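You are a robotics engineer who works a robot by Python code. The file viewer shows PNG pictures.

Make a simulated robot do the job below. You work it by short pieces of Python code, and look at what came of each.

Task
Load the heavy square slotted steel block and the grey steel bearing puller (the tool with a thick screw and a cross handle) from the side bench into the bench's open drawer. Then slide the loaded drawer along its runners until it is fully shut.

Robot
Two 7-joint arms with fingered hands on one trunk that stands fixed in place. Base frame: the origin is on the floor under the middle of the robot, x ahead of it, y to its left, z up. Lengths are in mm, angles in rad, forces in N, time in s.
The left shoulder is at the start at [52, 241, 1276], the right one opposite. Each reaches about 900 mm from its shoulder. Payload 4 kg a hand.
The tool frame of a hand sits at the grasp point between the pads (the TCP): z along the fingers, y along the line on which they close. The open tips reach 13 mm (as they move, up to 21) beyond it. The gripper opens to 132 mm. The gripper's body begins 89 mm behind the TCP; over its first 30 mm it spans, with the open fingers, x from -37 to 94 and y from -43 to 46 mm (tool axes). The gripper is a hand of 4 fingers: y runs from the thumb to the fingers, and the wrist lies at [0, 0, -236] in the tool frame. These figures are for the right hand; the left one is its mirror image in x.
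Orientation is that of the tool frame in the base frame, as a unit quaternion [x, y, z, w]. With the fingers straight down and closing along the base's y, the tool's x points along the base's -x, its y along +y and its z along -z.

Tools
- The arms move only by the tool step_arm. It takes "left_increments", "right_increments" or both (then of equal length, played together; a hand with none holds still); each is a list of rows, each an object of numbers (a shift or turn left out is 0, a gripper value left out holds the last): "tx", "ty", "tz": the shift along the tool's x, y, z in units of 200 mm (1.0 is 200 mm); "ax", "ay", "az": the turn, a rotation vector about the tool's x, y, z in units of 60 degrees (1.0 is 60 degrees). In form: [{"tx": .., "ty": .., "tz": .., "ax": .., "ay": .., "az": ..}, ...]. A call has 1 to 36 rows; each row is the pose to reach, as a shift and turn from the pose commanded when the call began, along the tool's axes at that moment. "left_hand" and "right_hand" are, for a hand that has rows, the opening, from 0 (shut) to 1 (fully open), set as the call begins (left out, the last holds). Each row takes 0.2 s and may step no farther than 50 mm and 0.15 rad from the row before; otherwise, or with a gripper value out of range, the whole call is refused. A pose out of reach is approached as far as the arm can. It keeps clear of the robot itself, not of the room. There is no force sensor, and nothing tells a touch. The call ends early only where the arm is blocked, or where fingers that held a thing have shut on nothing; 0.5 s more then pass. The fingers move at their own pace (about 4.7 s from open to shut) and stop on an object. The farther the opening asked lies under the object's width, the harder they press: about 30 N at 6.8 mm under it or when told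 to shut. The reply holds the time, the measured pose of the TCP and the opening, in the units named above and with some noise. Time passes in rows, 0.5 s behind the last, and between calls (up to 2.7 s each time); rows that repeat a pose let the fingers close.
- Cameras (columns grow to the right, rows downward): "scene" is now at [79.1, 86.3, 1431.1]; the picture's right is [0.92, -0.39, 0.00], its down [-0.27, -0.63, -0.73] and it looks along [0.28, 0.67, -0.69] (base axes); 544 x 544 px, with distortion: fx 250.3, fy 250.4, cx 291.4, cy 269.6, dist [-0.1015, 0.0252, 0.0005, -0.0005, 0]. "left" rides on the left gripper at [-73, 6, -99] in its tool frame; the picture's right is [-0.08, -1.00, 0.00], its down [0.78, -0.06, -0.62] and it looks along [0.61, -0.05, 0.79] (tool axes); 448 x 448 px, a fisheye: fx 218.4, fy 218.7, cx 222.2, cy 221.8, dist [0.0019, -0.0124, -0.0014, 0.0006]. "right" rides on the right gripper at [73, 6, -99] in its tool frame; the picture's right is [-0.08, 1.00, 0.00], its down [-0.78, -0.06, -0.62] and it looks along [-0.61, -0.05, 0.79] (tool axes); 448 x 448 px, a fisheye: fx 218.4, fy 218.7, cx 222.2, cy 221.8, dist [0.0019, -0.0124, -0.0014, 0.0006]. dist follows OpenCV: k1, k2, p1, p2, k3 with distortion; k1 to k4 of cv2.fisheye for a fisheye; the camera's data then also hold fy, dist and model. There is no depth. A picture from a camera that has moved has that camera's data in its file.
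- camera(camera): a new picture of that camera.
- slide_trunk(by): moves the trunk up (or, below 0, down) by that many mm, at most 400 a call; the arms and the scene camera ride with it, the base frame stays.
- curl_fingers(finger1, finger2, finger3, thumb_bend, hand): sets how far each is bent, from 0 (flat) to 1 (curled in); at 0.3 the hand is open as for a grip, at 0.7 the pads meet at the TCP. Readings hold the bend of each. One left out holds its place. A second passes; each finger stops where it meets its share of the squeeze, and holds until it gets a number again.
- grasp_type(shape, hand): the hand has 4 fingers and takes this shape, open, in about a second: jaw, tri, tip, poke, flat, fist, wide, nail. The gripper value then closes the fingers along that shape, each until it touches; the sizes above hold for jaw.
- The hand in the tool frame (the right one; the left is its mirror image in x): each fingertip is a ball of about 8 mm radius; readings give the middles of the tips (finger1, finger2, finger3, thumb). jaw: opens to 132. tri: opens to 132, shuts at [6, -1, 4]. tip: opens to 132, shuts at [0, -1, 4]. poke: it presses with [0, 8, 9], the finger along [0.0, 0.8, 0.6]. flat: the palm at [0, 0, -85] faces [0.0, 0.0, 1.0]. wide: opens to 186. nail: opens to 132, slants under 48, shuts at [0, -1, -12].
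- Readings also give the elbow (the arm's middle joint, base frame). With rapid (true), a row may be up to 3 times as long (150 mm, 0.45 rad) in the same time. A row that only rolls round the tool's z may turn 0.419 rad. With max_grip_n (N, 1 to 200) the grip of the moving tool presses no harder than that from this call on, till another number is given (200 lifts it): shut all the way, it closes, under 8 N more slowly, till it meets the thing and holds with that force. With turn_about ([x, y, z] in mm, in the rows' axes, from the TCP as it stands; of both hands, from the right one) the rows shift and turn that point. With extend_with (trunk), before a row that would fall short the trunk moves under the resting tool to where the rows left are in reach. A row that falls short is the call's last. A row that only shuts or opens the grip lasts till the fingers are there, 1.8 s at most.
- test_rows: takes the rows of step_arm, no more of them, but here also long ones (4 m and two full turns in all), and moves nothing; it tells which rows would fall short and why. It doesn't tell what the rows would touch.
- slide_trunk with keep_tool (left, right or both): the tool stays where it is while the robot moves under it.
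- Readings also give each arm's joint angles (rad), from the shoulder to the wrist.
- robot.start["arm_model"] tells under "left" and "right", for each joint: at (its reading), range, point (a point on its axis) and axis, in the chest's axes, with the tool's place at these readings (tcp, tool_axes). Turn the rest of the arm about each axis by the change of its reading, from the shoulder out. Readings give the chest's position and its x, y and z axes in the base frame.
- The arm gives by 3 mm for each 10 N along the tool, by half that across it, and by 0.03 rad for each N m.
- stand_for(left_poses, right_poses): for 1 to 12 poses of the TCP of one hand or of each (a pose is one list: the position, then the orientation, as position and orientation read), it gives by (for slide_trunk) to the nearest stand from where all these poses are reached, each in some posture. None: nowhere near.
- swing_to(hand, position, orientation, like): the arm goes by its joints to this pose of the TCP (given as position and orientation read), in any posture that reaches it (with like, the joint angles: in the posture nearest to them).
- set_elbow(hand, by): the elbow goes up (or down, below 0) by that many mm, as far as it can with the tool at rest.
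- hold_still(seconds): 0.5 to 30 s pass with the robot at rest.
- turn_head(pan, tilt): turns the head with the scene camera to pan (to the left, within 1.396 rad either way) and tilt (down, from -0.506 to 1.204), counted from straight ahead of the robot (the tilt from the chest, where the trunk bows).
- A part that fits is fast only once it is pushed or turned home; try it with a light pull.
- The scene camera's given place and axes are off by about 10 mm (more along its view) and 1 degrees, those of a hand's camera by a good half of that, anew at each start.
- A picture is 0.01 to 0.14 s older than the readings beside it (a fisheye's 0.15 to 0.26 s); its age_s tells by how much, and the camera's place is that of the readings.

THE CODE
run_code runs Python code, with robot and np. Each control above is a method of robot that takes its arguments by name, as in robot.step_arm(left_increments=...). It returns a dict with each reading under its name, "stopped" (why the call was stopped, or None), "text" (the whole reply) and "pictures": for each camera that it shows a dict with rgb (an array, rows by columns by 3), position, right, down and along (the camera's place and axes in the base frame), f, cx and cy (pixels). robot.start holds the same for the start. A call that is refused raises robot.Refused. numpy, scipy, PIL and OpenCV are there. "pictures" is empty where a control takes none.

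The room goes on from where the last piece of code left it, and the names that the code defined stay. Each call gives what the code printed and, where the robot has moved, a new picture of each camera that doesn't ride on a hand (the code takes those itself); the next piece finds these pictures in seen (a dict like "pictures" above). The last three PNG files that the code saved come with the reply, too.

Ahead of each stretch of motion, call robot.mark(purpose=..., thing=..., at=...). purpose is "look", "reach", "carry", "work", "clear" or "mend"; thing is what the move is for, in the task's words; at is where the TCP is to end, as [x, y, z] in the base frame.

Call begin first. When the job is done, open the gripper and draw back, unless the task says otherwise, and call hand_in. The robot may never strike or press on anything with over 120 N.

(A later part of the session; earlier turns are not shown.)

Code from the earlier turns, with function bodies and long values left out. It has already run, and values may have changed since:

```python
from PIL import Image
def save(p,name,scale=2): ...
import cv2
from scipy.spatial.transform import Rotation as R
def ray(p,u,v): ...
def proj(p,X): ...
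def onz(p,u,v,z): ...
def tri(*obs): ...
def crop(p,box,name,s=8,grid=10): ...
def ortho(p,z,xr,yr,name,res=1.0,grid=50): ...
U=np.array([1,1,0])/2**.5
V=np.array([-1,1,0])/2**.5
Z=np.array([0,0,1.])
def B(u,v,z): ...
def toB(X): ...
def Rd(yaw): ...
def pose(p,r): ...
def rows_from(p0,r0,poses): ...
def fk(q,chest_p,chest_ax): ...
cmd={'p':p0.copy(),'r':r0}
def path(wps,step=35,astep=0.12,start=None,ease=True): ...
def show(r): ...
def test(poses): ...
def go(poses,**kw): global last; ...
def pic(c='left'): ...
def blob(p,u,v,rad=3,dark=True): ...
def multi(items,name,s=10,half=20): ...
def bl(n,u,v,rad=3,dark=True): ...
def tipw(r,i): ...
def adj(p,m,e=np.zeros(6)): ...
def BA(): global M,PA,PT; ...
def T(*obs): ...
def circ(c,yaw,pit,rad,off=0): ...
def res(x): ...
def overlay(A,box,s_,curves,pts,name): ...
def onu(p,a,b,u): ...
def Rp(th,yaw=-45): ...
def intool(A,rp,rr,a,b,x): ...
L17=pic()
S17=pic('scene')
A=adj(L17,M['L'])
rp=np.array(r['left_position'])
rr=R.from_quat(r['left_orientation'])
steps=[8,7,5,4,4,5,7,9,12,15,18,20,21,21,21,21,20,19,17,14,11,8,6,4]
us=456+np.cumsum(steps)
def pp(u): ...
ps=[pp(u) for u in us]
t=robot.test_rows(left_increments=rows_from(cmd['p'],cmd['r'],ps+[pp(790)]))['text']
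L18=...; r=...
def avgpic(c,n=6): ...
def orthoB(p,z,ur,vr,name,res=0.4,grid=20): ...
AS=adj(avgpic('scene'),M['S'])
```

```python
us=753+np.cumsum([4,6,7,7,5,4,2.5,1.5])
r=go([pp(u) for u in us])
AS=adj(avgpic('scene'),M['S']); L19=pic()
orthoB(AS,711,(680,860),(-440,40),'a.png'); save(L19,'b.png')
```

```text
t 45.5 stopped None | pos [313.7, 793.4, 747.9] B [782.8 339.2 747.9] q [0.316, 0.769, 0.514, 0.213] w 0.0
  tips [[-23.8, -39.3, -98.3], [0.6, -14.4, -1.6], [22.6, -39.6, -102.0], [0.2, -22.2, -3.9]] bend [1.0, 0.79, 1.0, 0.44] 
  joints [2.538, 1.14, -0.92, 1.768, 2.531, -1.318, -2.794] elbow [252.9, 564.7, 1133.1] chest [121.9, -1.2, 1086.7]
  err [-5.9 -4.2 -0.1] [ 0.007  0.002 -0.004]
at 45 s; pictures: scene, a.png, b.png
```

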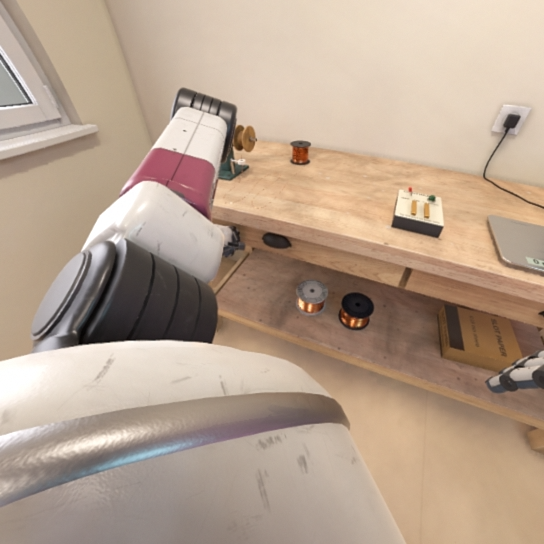

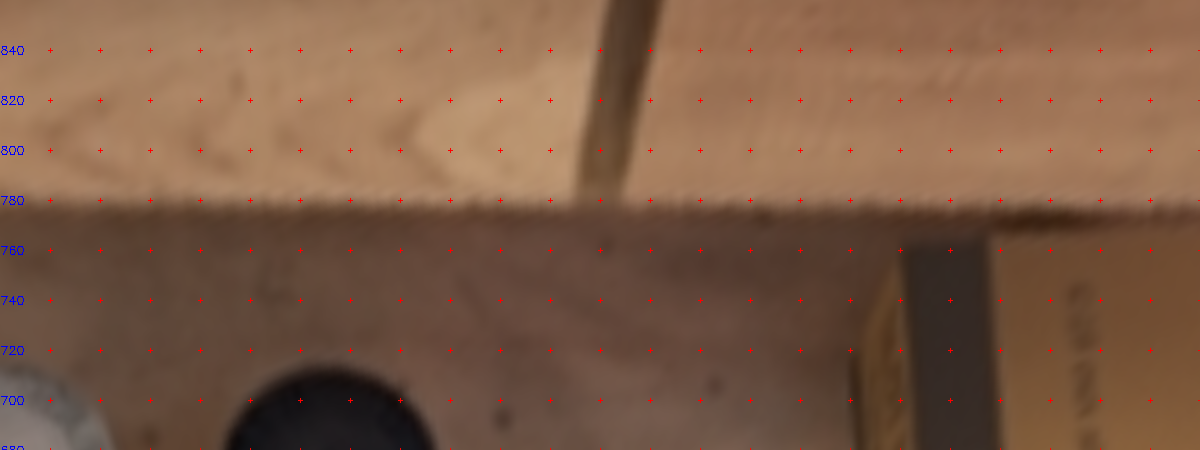

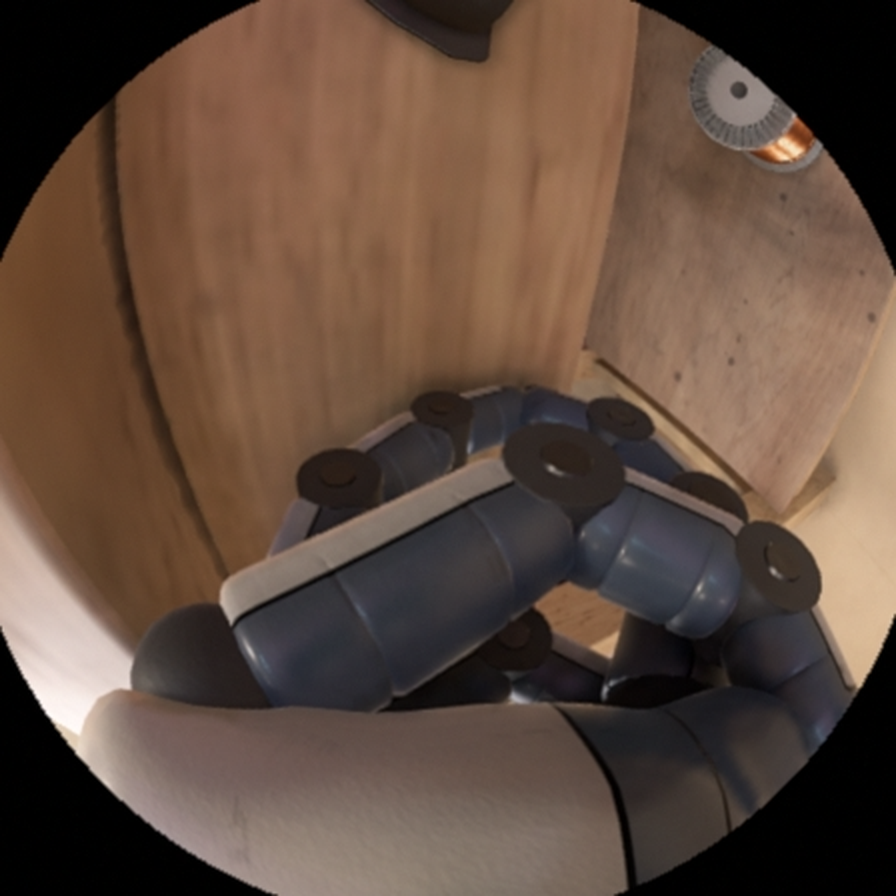

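```python
r=go([pp(793)])
AS2=adj(avgpic('scene'),M['S']); L20=pic()
orthoB(AS2,711,(680,860),(-440,40),'a.png')
print(blob(L19,369,45,6)[1:],blob(L20,369,45,6)[1:],blob(L18,356.5,43.5,6)[1:])
```

```text
t 45.9 stopped None | pos [315.3, 793.6, 749.6] B [784.1 338.2 749.6] q [0.315, 0.77, 0.513, 0.212] w 0.0
  tips [[-23.8, -39.3, -98.3], [0.9, -15.3, -3.2], [22.6, -39.6, -102.0], [0.4, -25.3, -3.3]] bend [1.0, 0.8, 1.0, 0.43] 
  joints [2.538, 1.136, -0.92, 1.766, 2.532, -1.311, -2.791] elbow [253.8, 563.1, 1135.4] chest [121.6, -1.4, 1086.8]
  err [-6.4 -6.1  1.6] [ 0.01   0.005 -0.006]
(np.float64(369.24466019417474), np.float64(44.69314124647667)) (np.float64(369.85723810025087), np.float64(44.80791971507272)) (np.float64(356.5518742939304), np.float64(43.13030707610147))
at 46 s; pictures: scene, a.png
```

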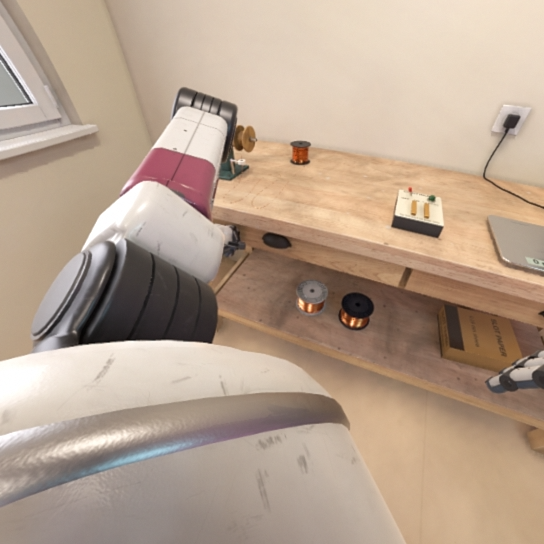

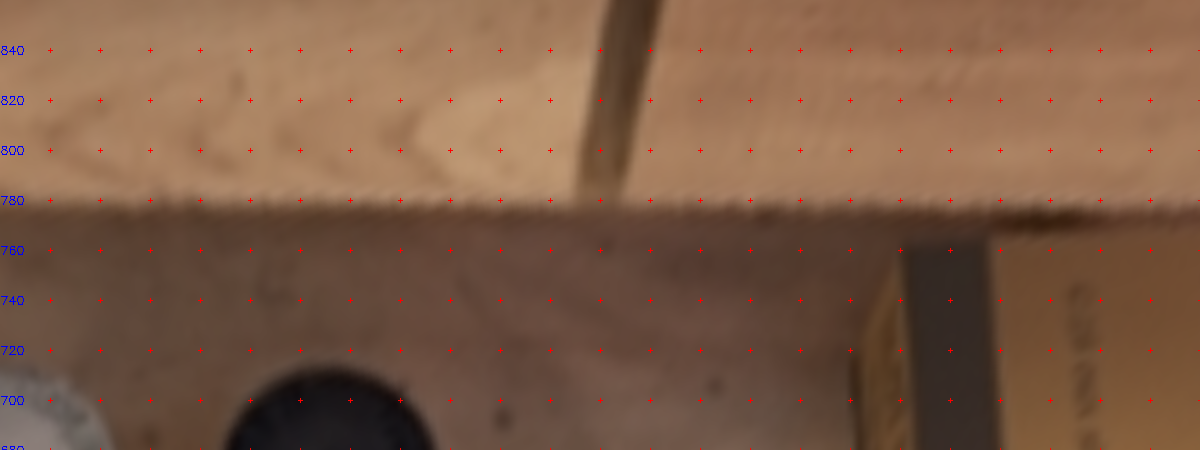

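```python
robot.mark(purpose='clear',thing='drawer',at=B(620,338,770).round().tolist())
ps=path([(B(730,338,748),Rp(68)),(B(620,338,770),Rp(58))],step=30)
test(ps)
r=go(ps)
r=robot.grasp_type(shape='jaw',hand='left'); show(r)
Sf=avgpic('scene'); Lf=pic(); Rf=pic('right')
orthoB(adj(Sf,M['S']),711,(680,860),(-440,40),'a.png'); save(Lf,'b.png'); crop(Sf,(170,90,544,380),'c.png',3,20)
```

```text
8 every row is in reach
left fingertips at the last pose, as now bent (base frame): [[141.0, 586.0, 789.0], [192.0, 670.0, 759.0], [107.0, 617.0, 790.0], [187.0, 665.0, 751.0]]
t 48.0 stopped None | pos [198.5, 677.4, 770.4] B [619.4 338.6 770.4] q [0.334, 0.808, 0.448, 0.185] w 0.0
  tips [[-23.8, -39.3, -98.3], [0.7, -13.8, -2.1], [22.6, -39.6, -102.0], [0.5, -23.9, -3.8]] bend [1.0, 0.8, 1.0, 0.43] 
  joints [2.464, 1.093, -1.175, 2.187, 2.389, -1.66, -2.798] elbow [260.7, 561.3, 1140.1] chest [121.0, 0.4, 1089.0]
  err [-0.9 -0.   0.4] [-0.     0.002 -0.001]
t 48.9 stopped None | pos [198.7, 677.6, 770.3] B [619.6 338.6 770.3] q [0.334, 0.808, 0.448, 0.186] w 131.3
  tips [[-23.3, 54.0, 11.0], [-0.6, 60.1, 12.0], [23.5, 53.9, 11.6], [-0.2, -76.8, 3.1]] bend [0.41, 0.37, 0.41, 0.28] 
  joints [2.464, 1.094, -1.175, 2.185, 2.389, -1.66, -2.8] elbow [258.1, 558.7, 1139.1] chest [120.9, 0.3, 1089.0]
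at 49 s; pictures: scene, a.png, b.png, c.png
```

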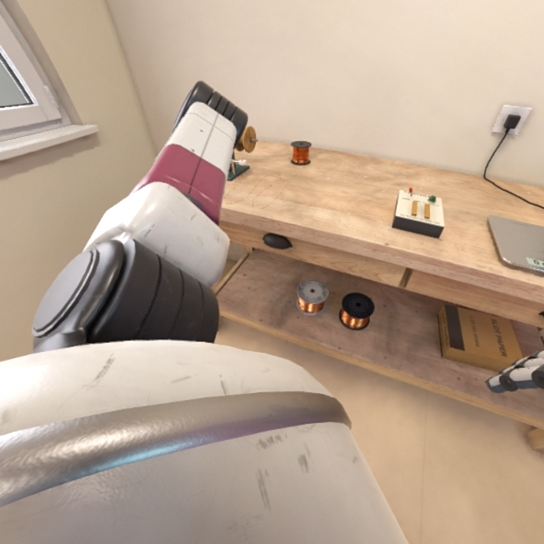

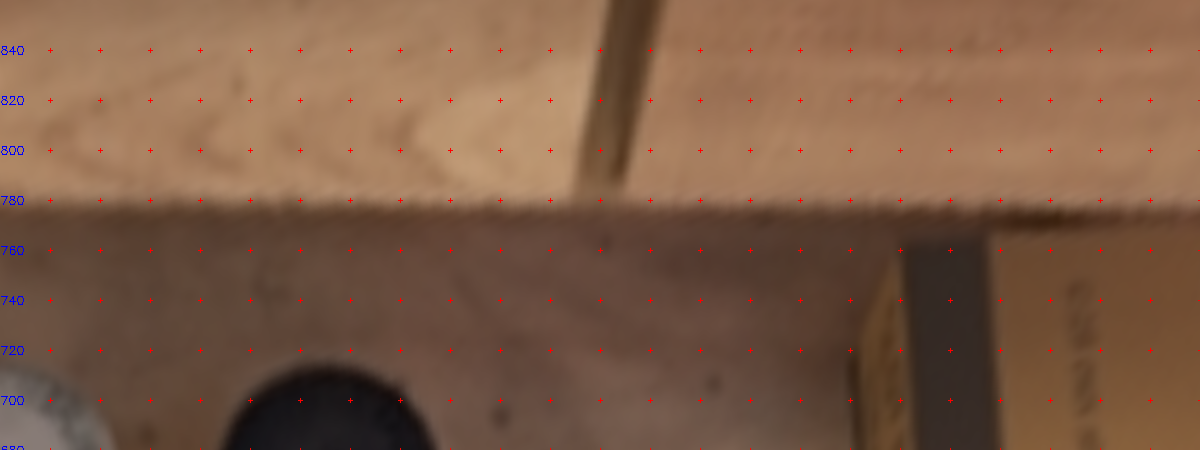

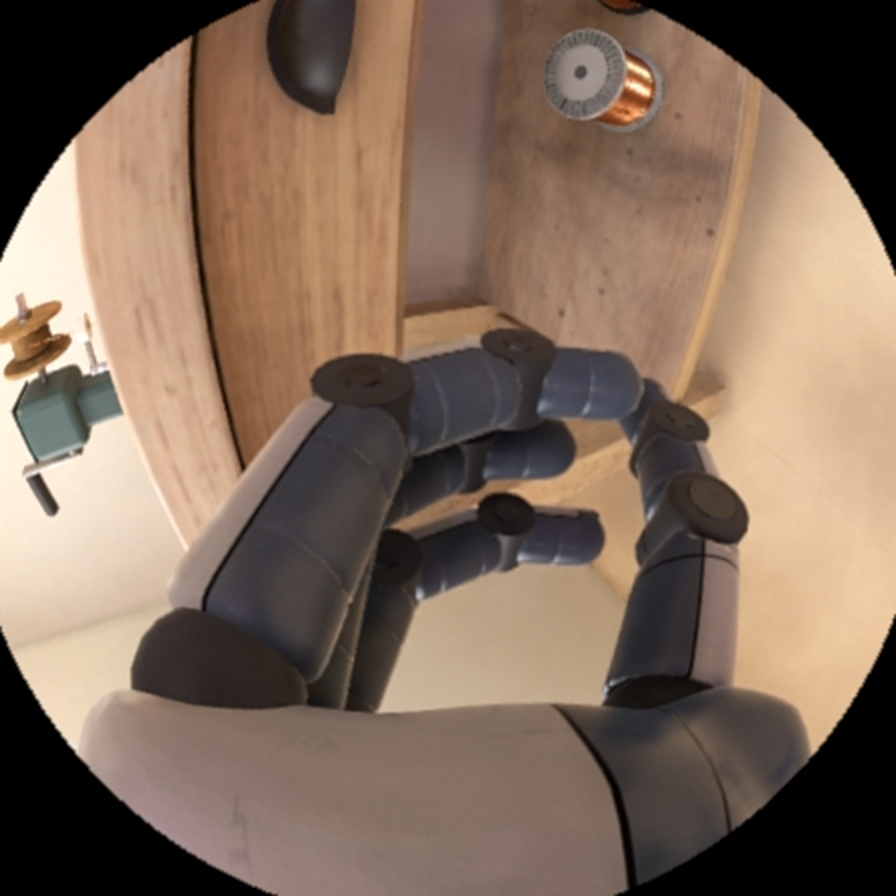

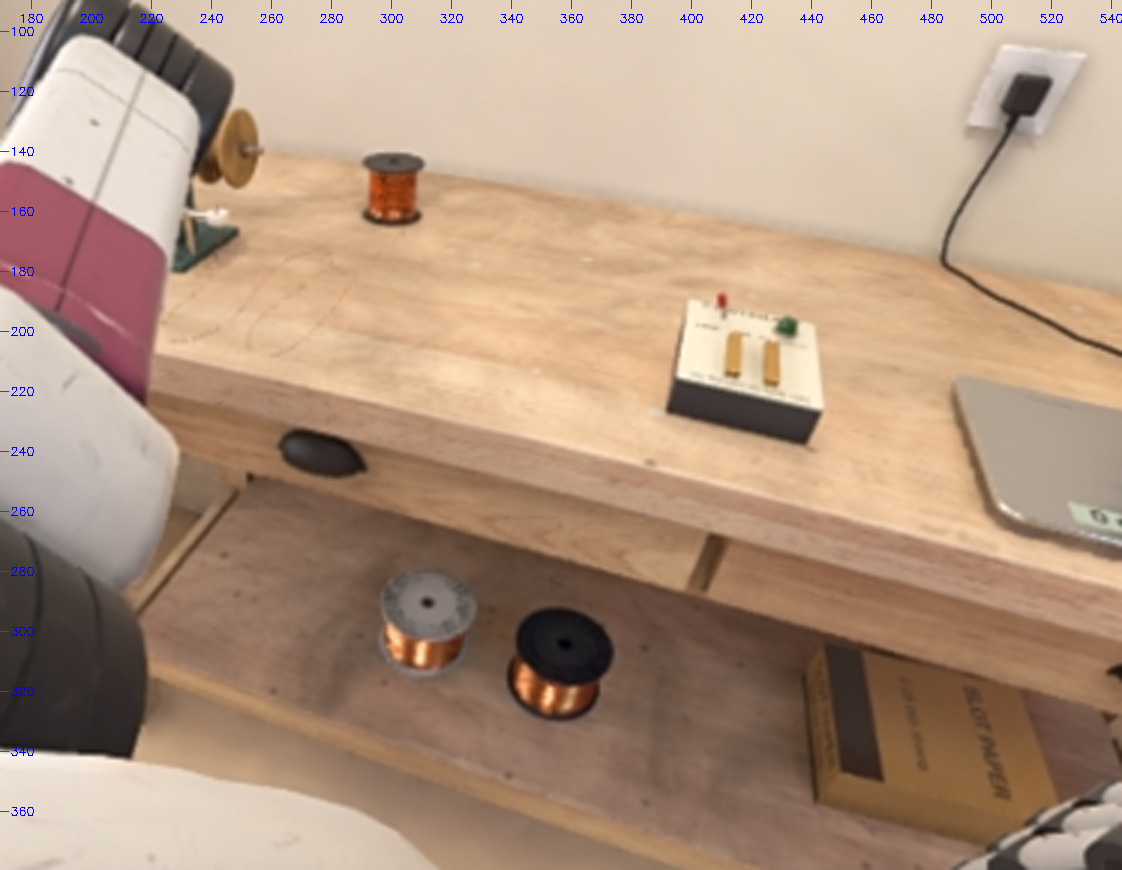

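Request:
hand_in()

```text
Handed in.
```

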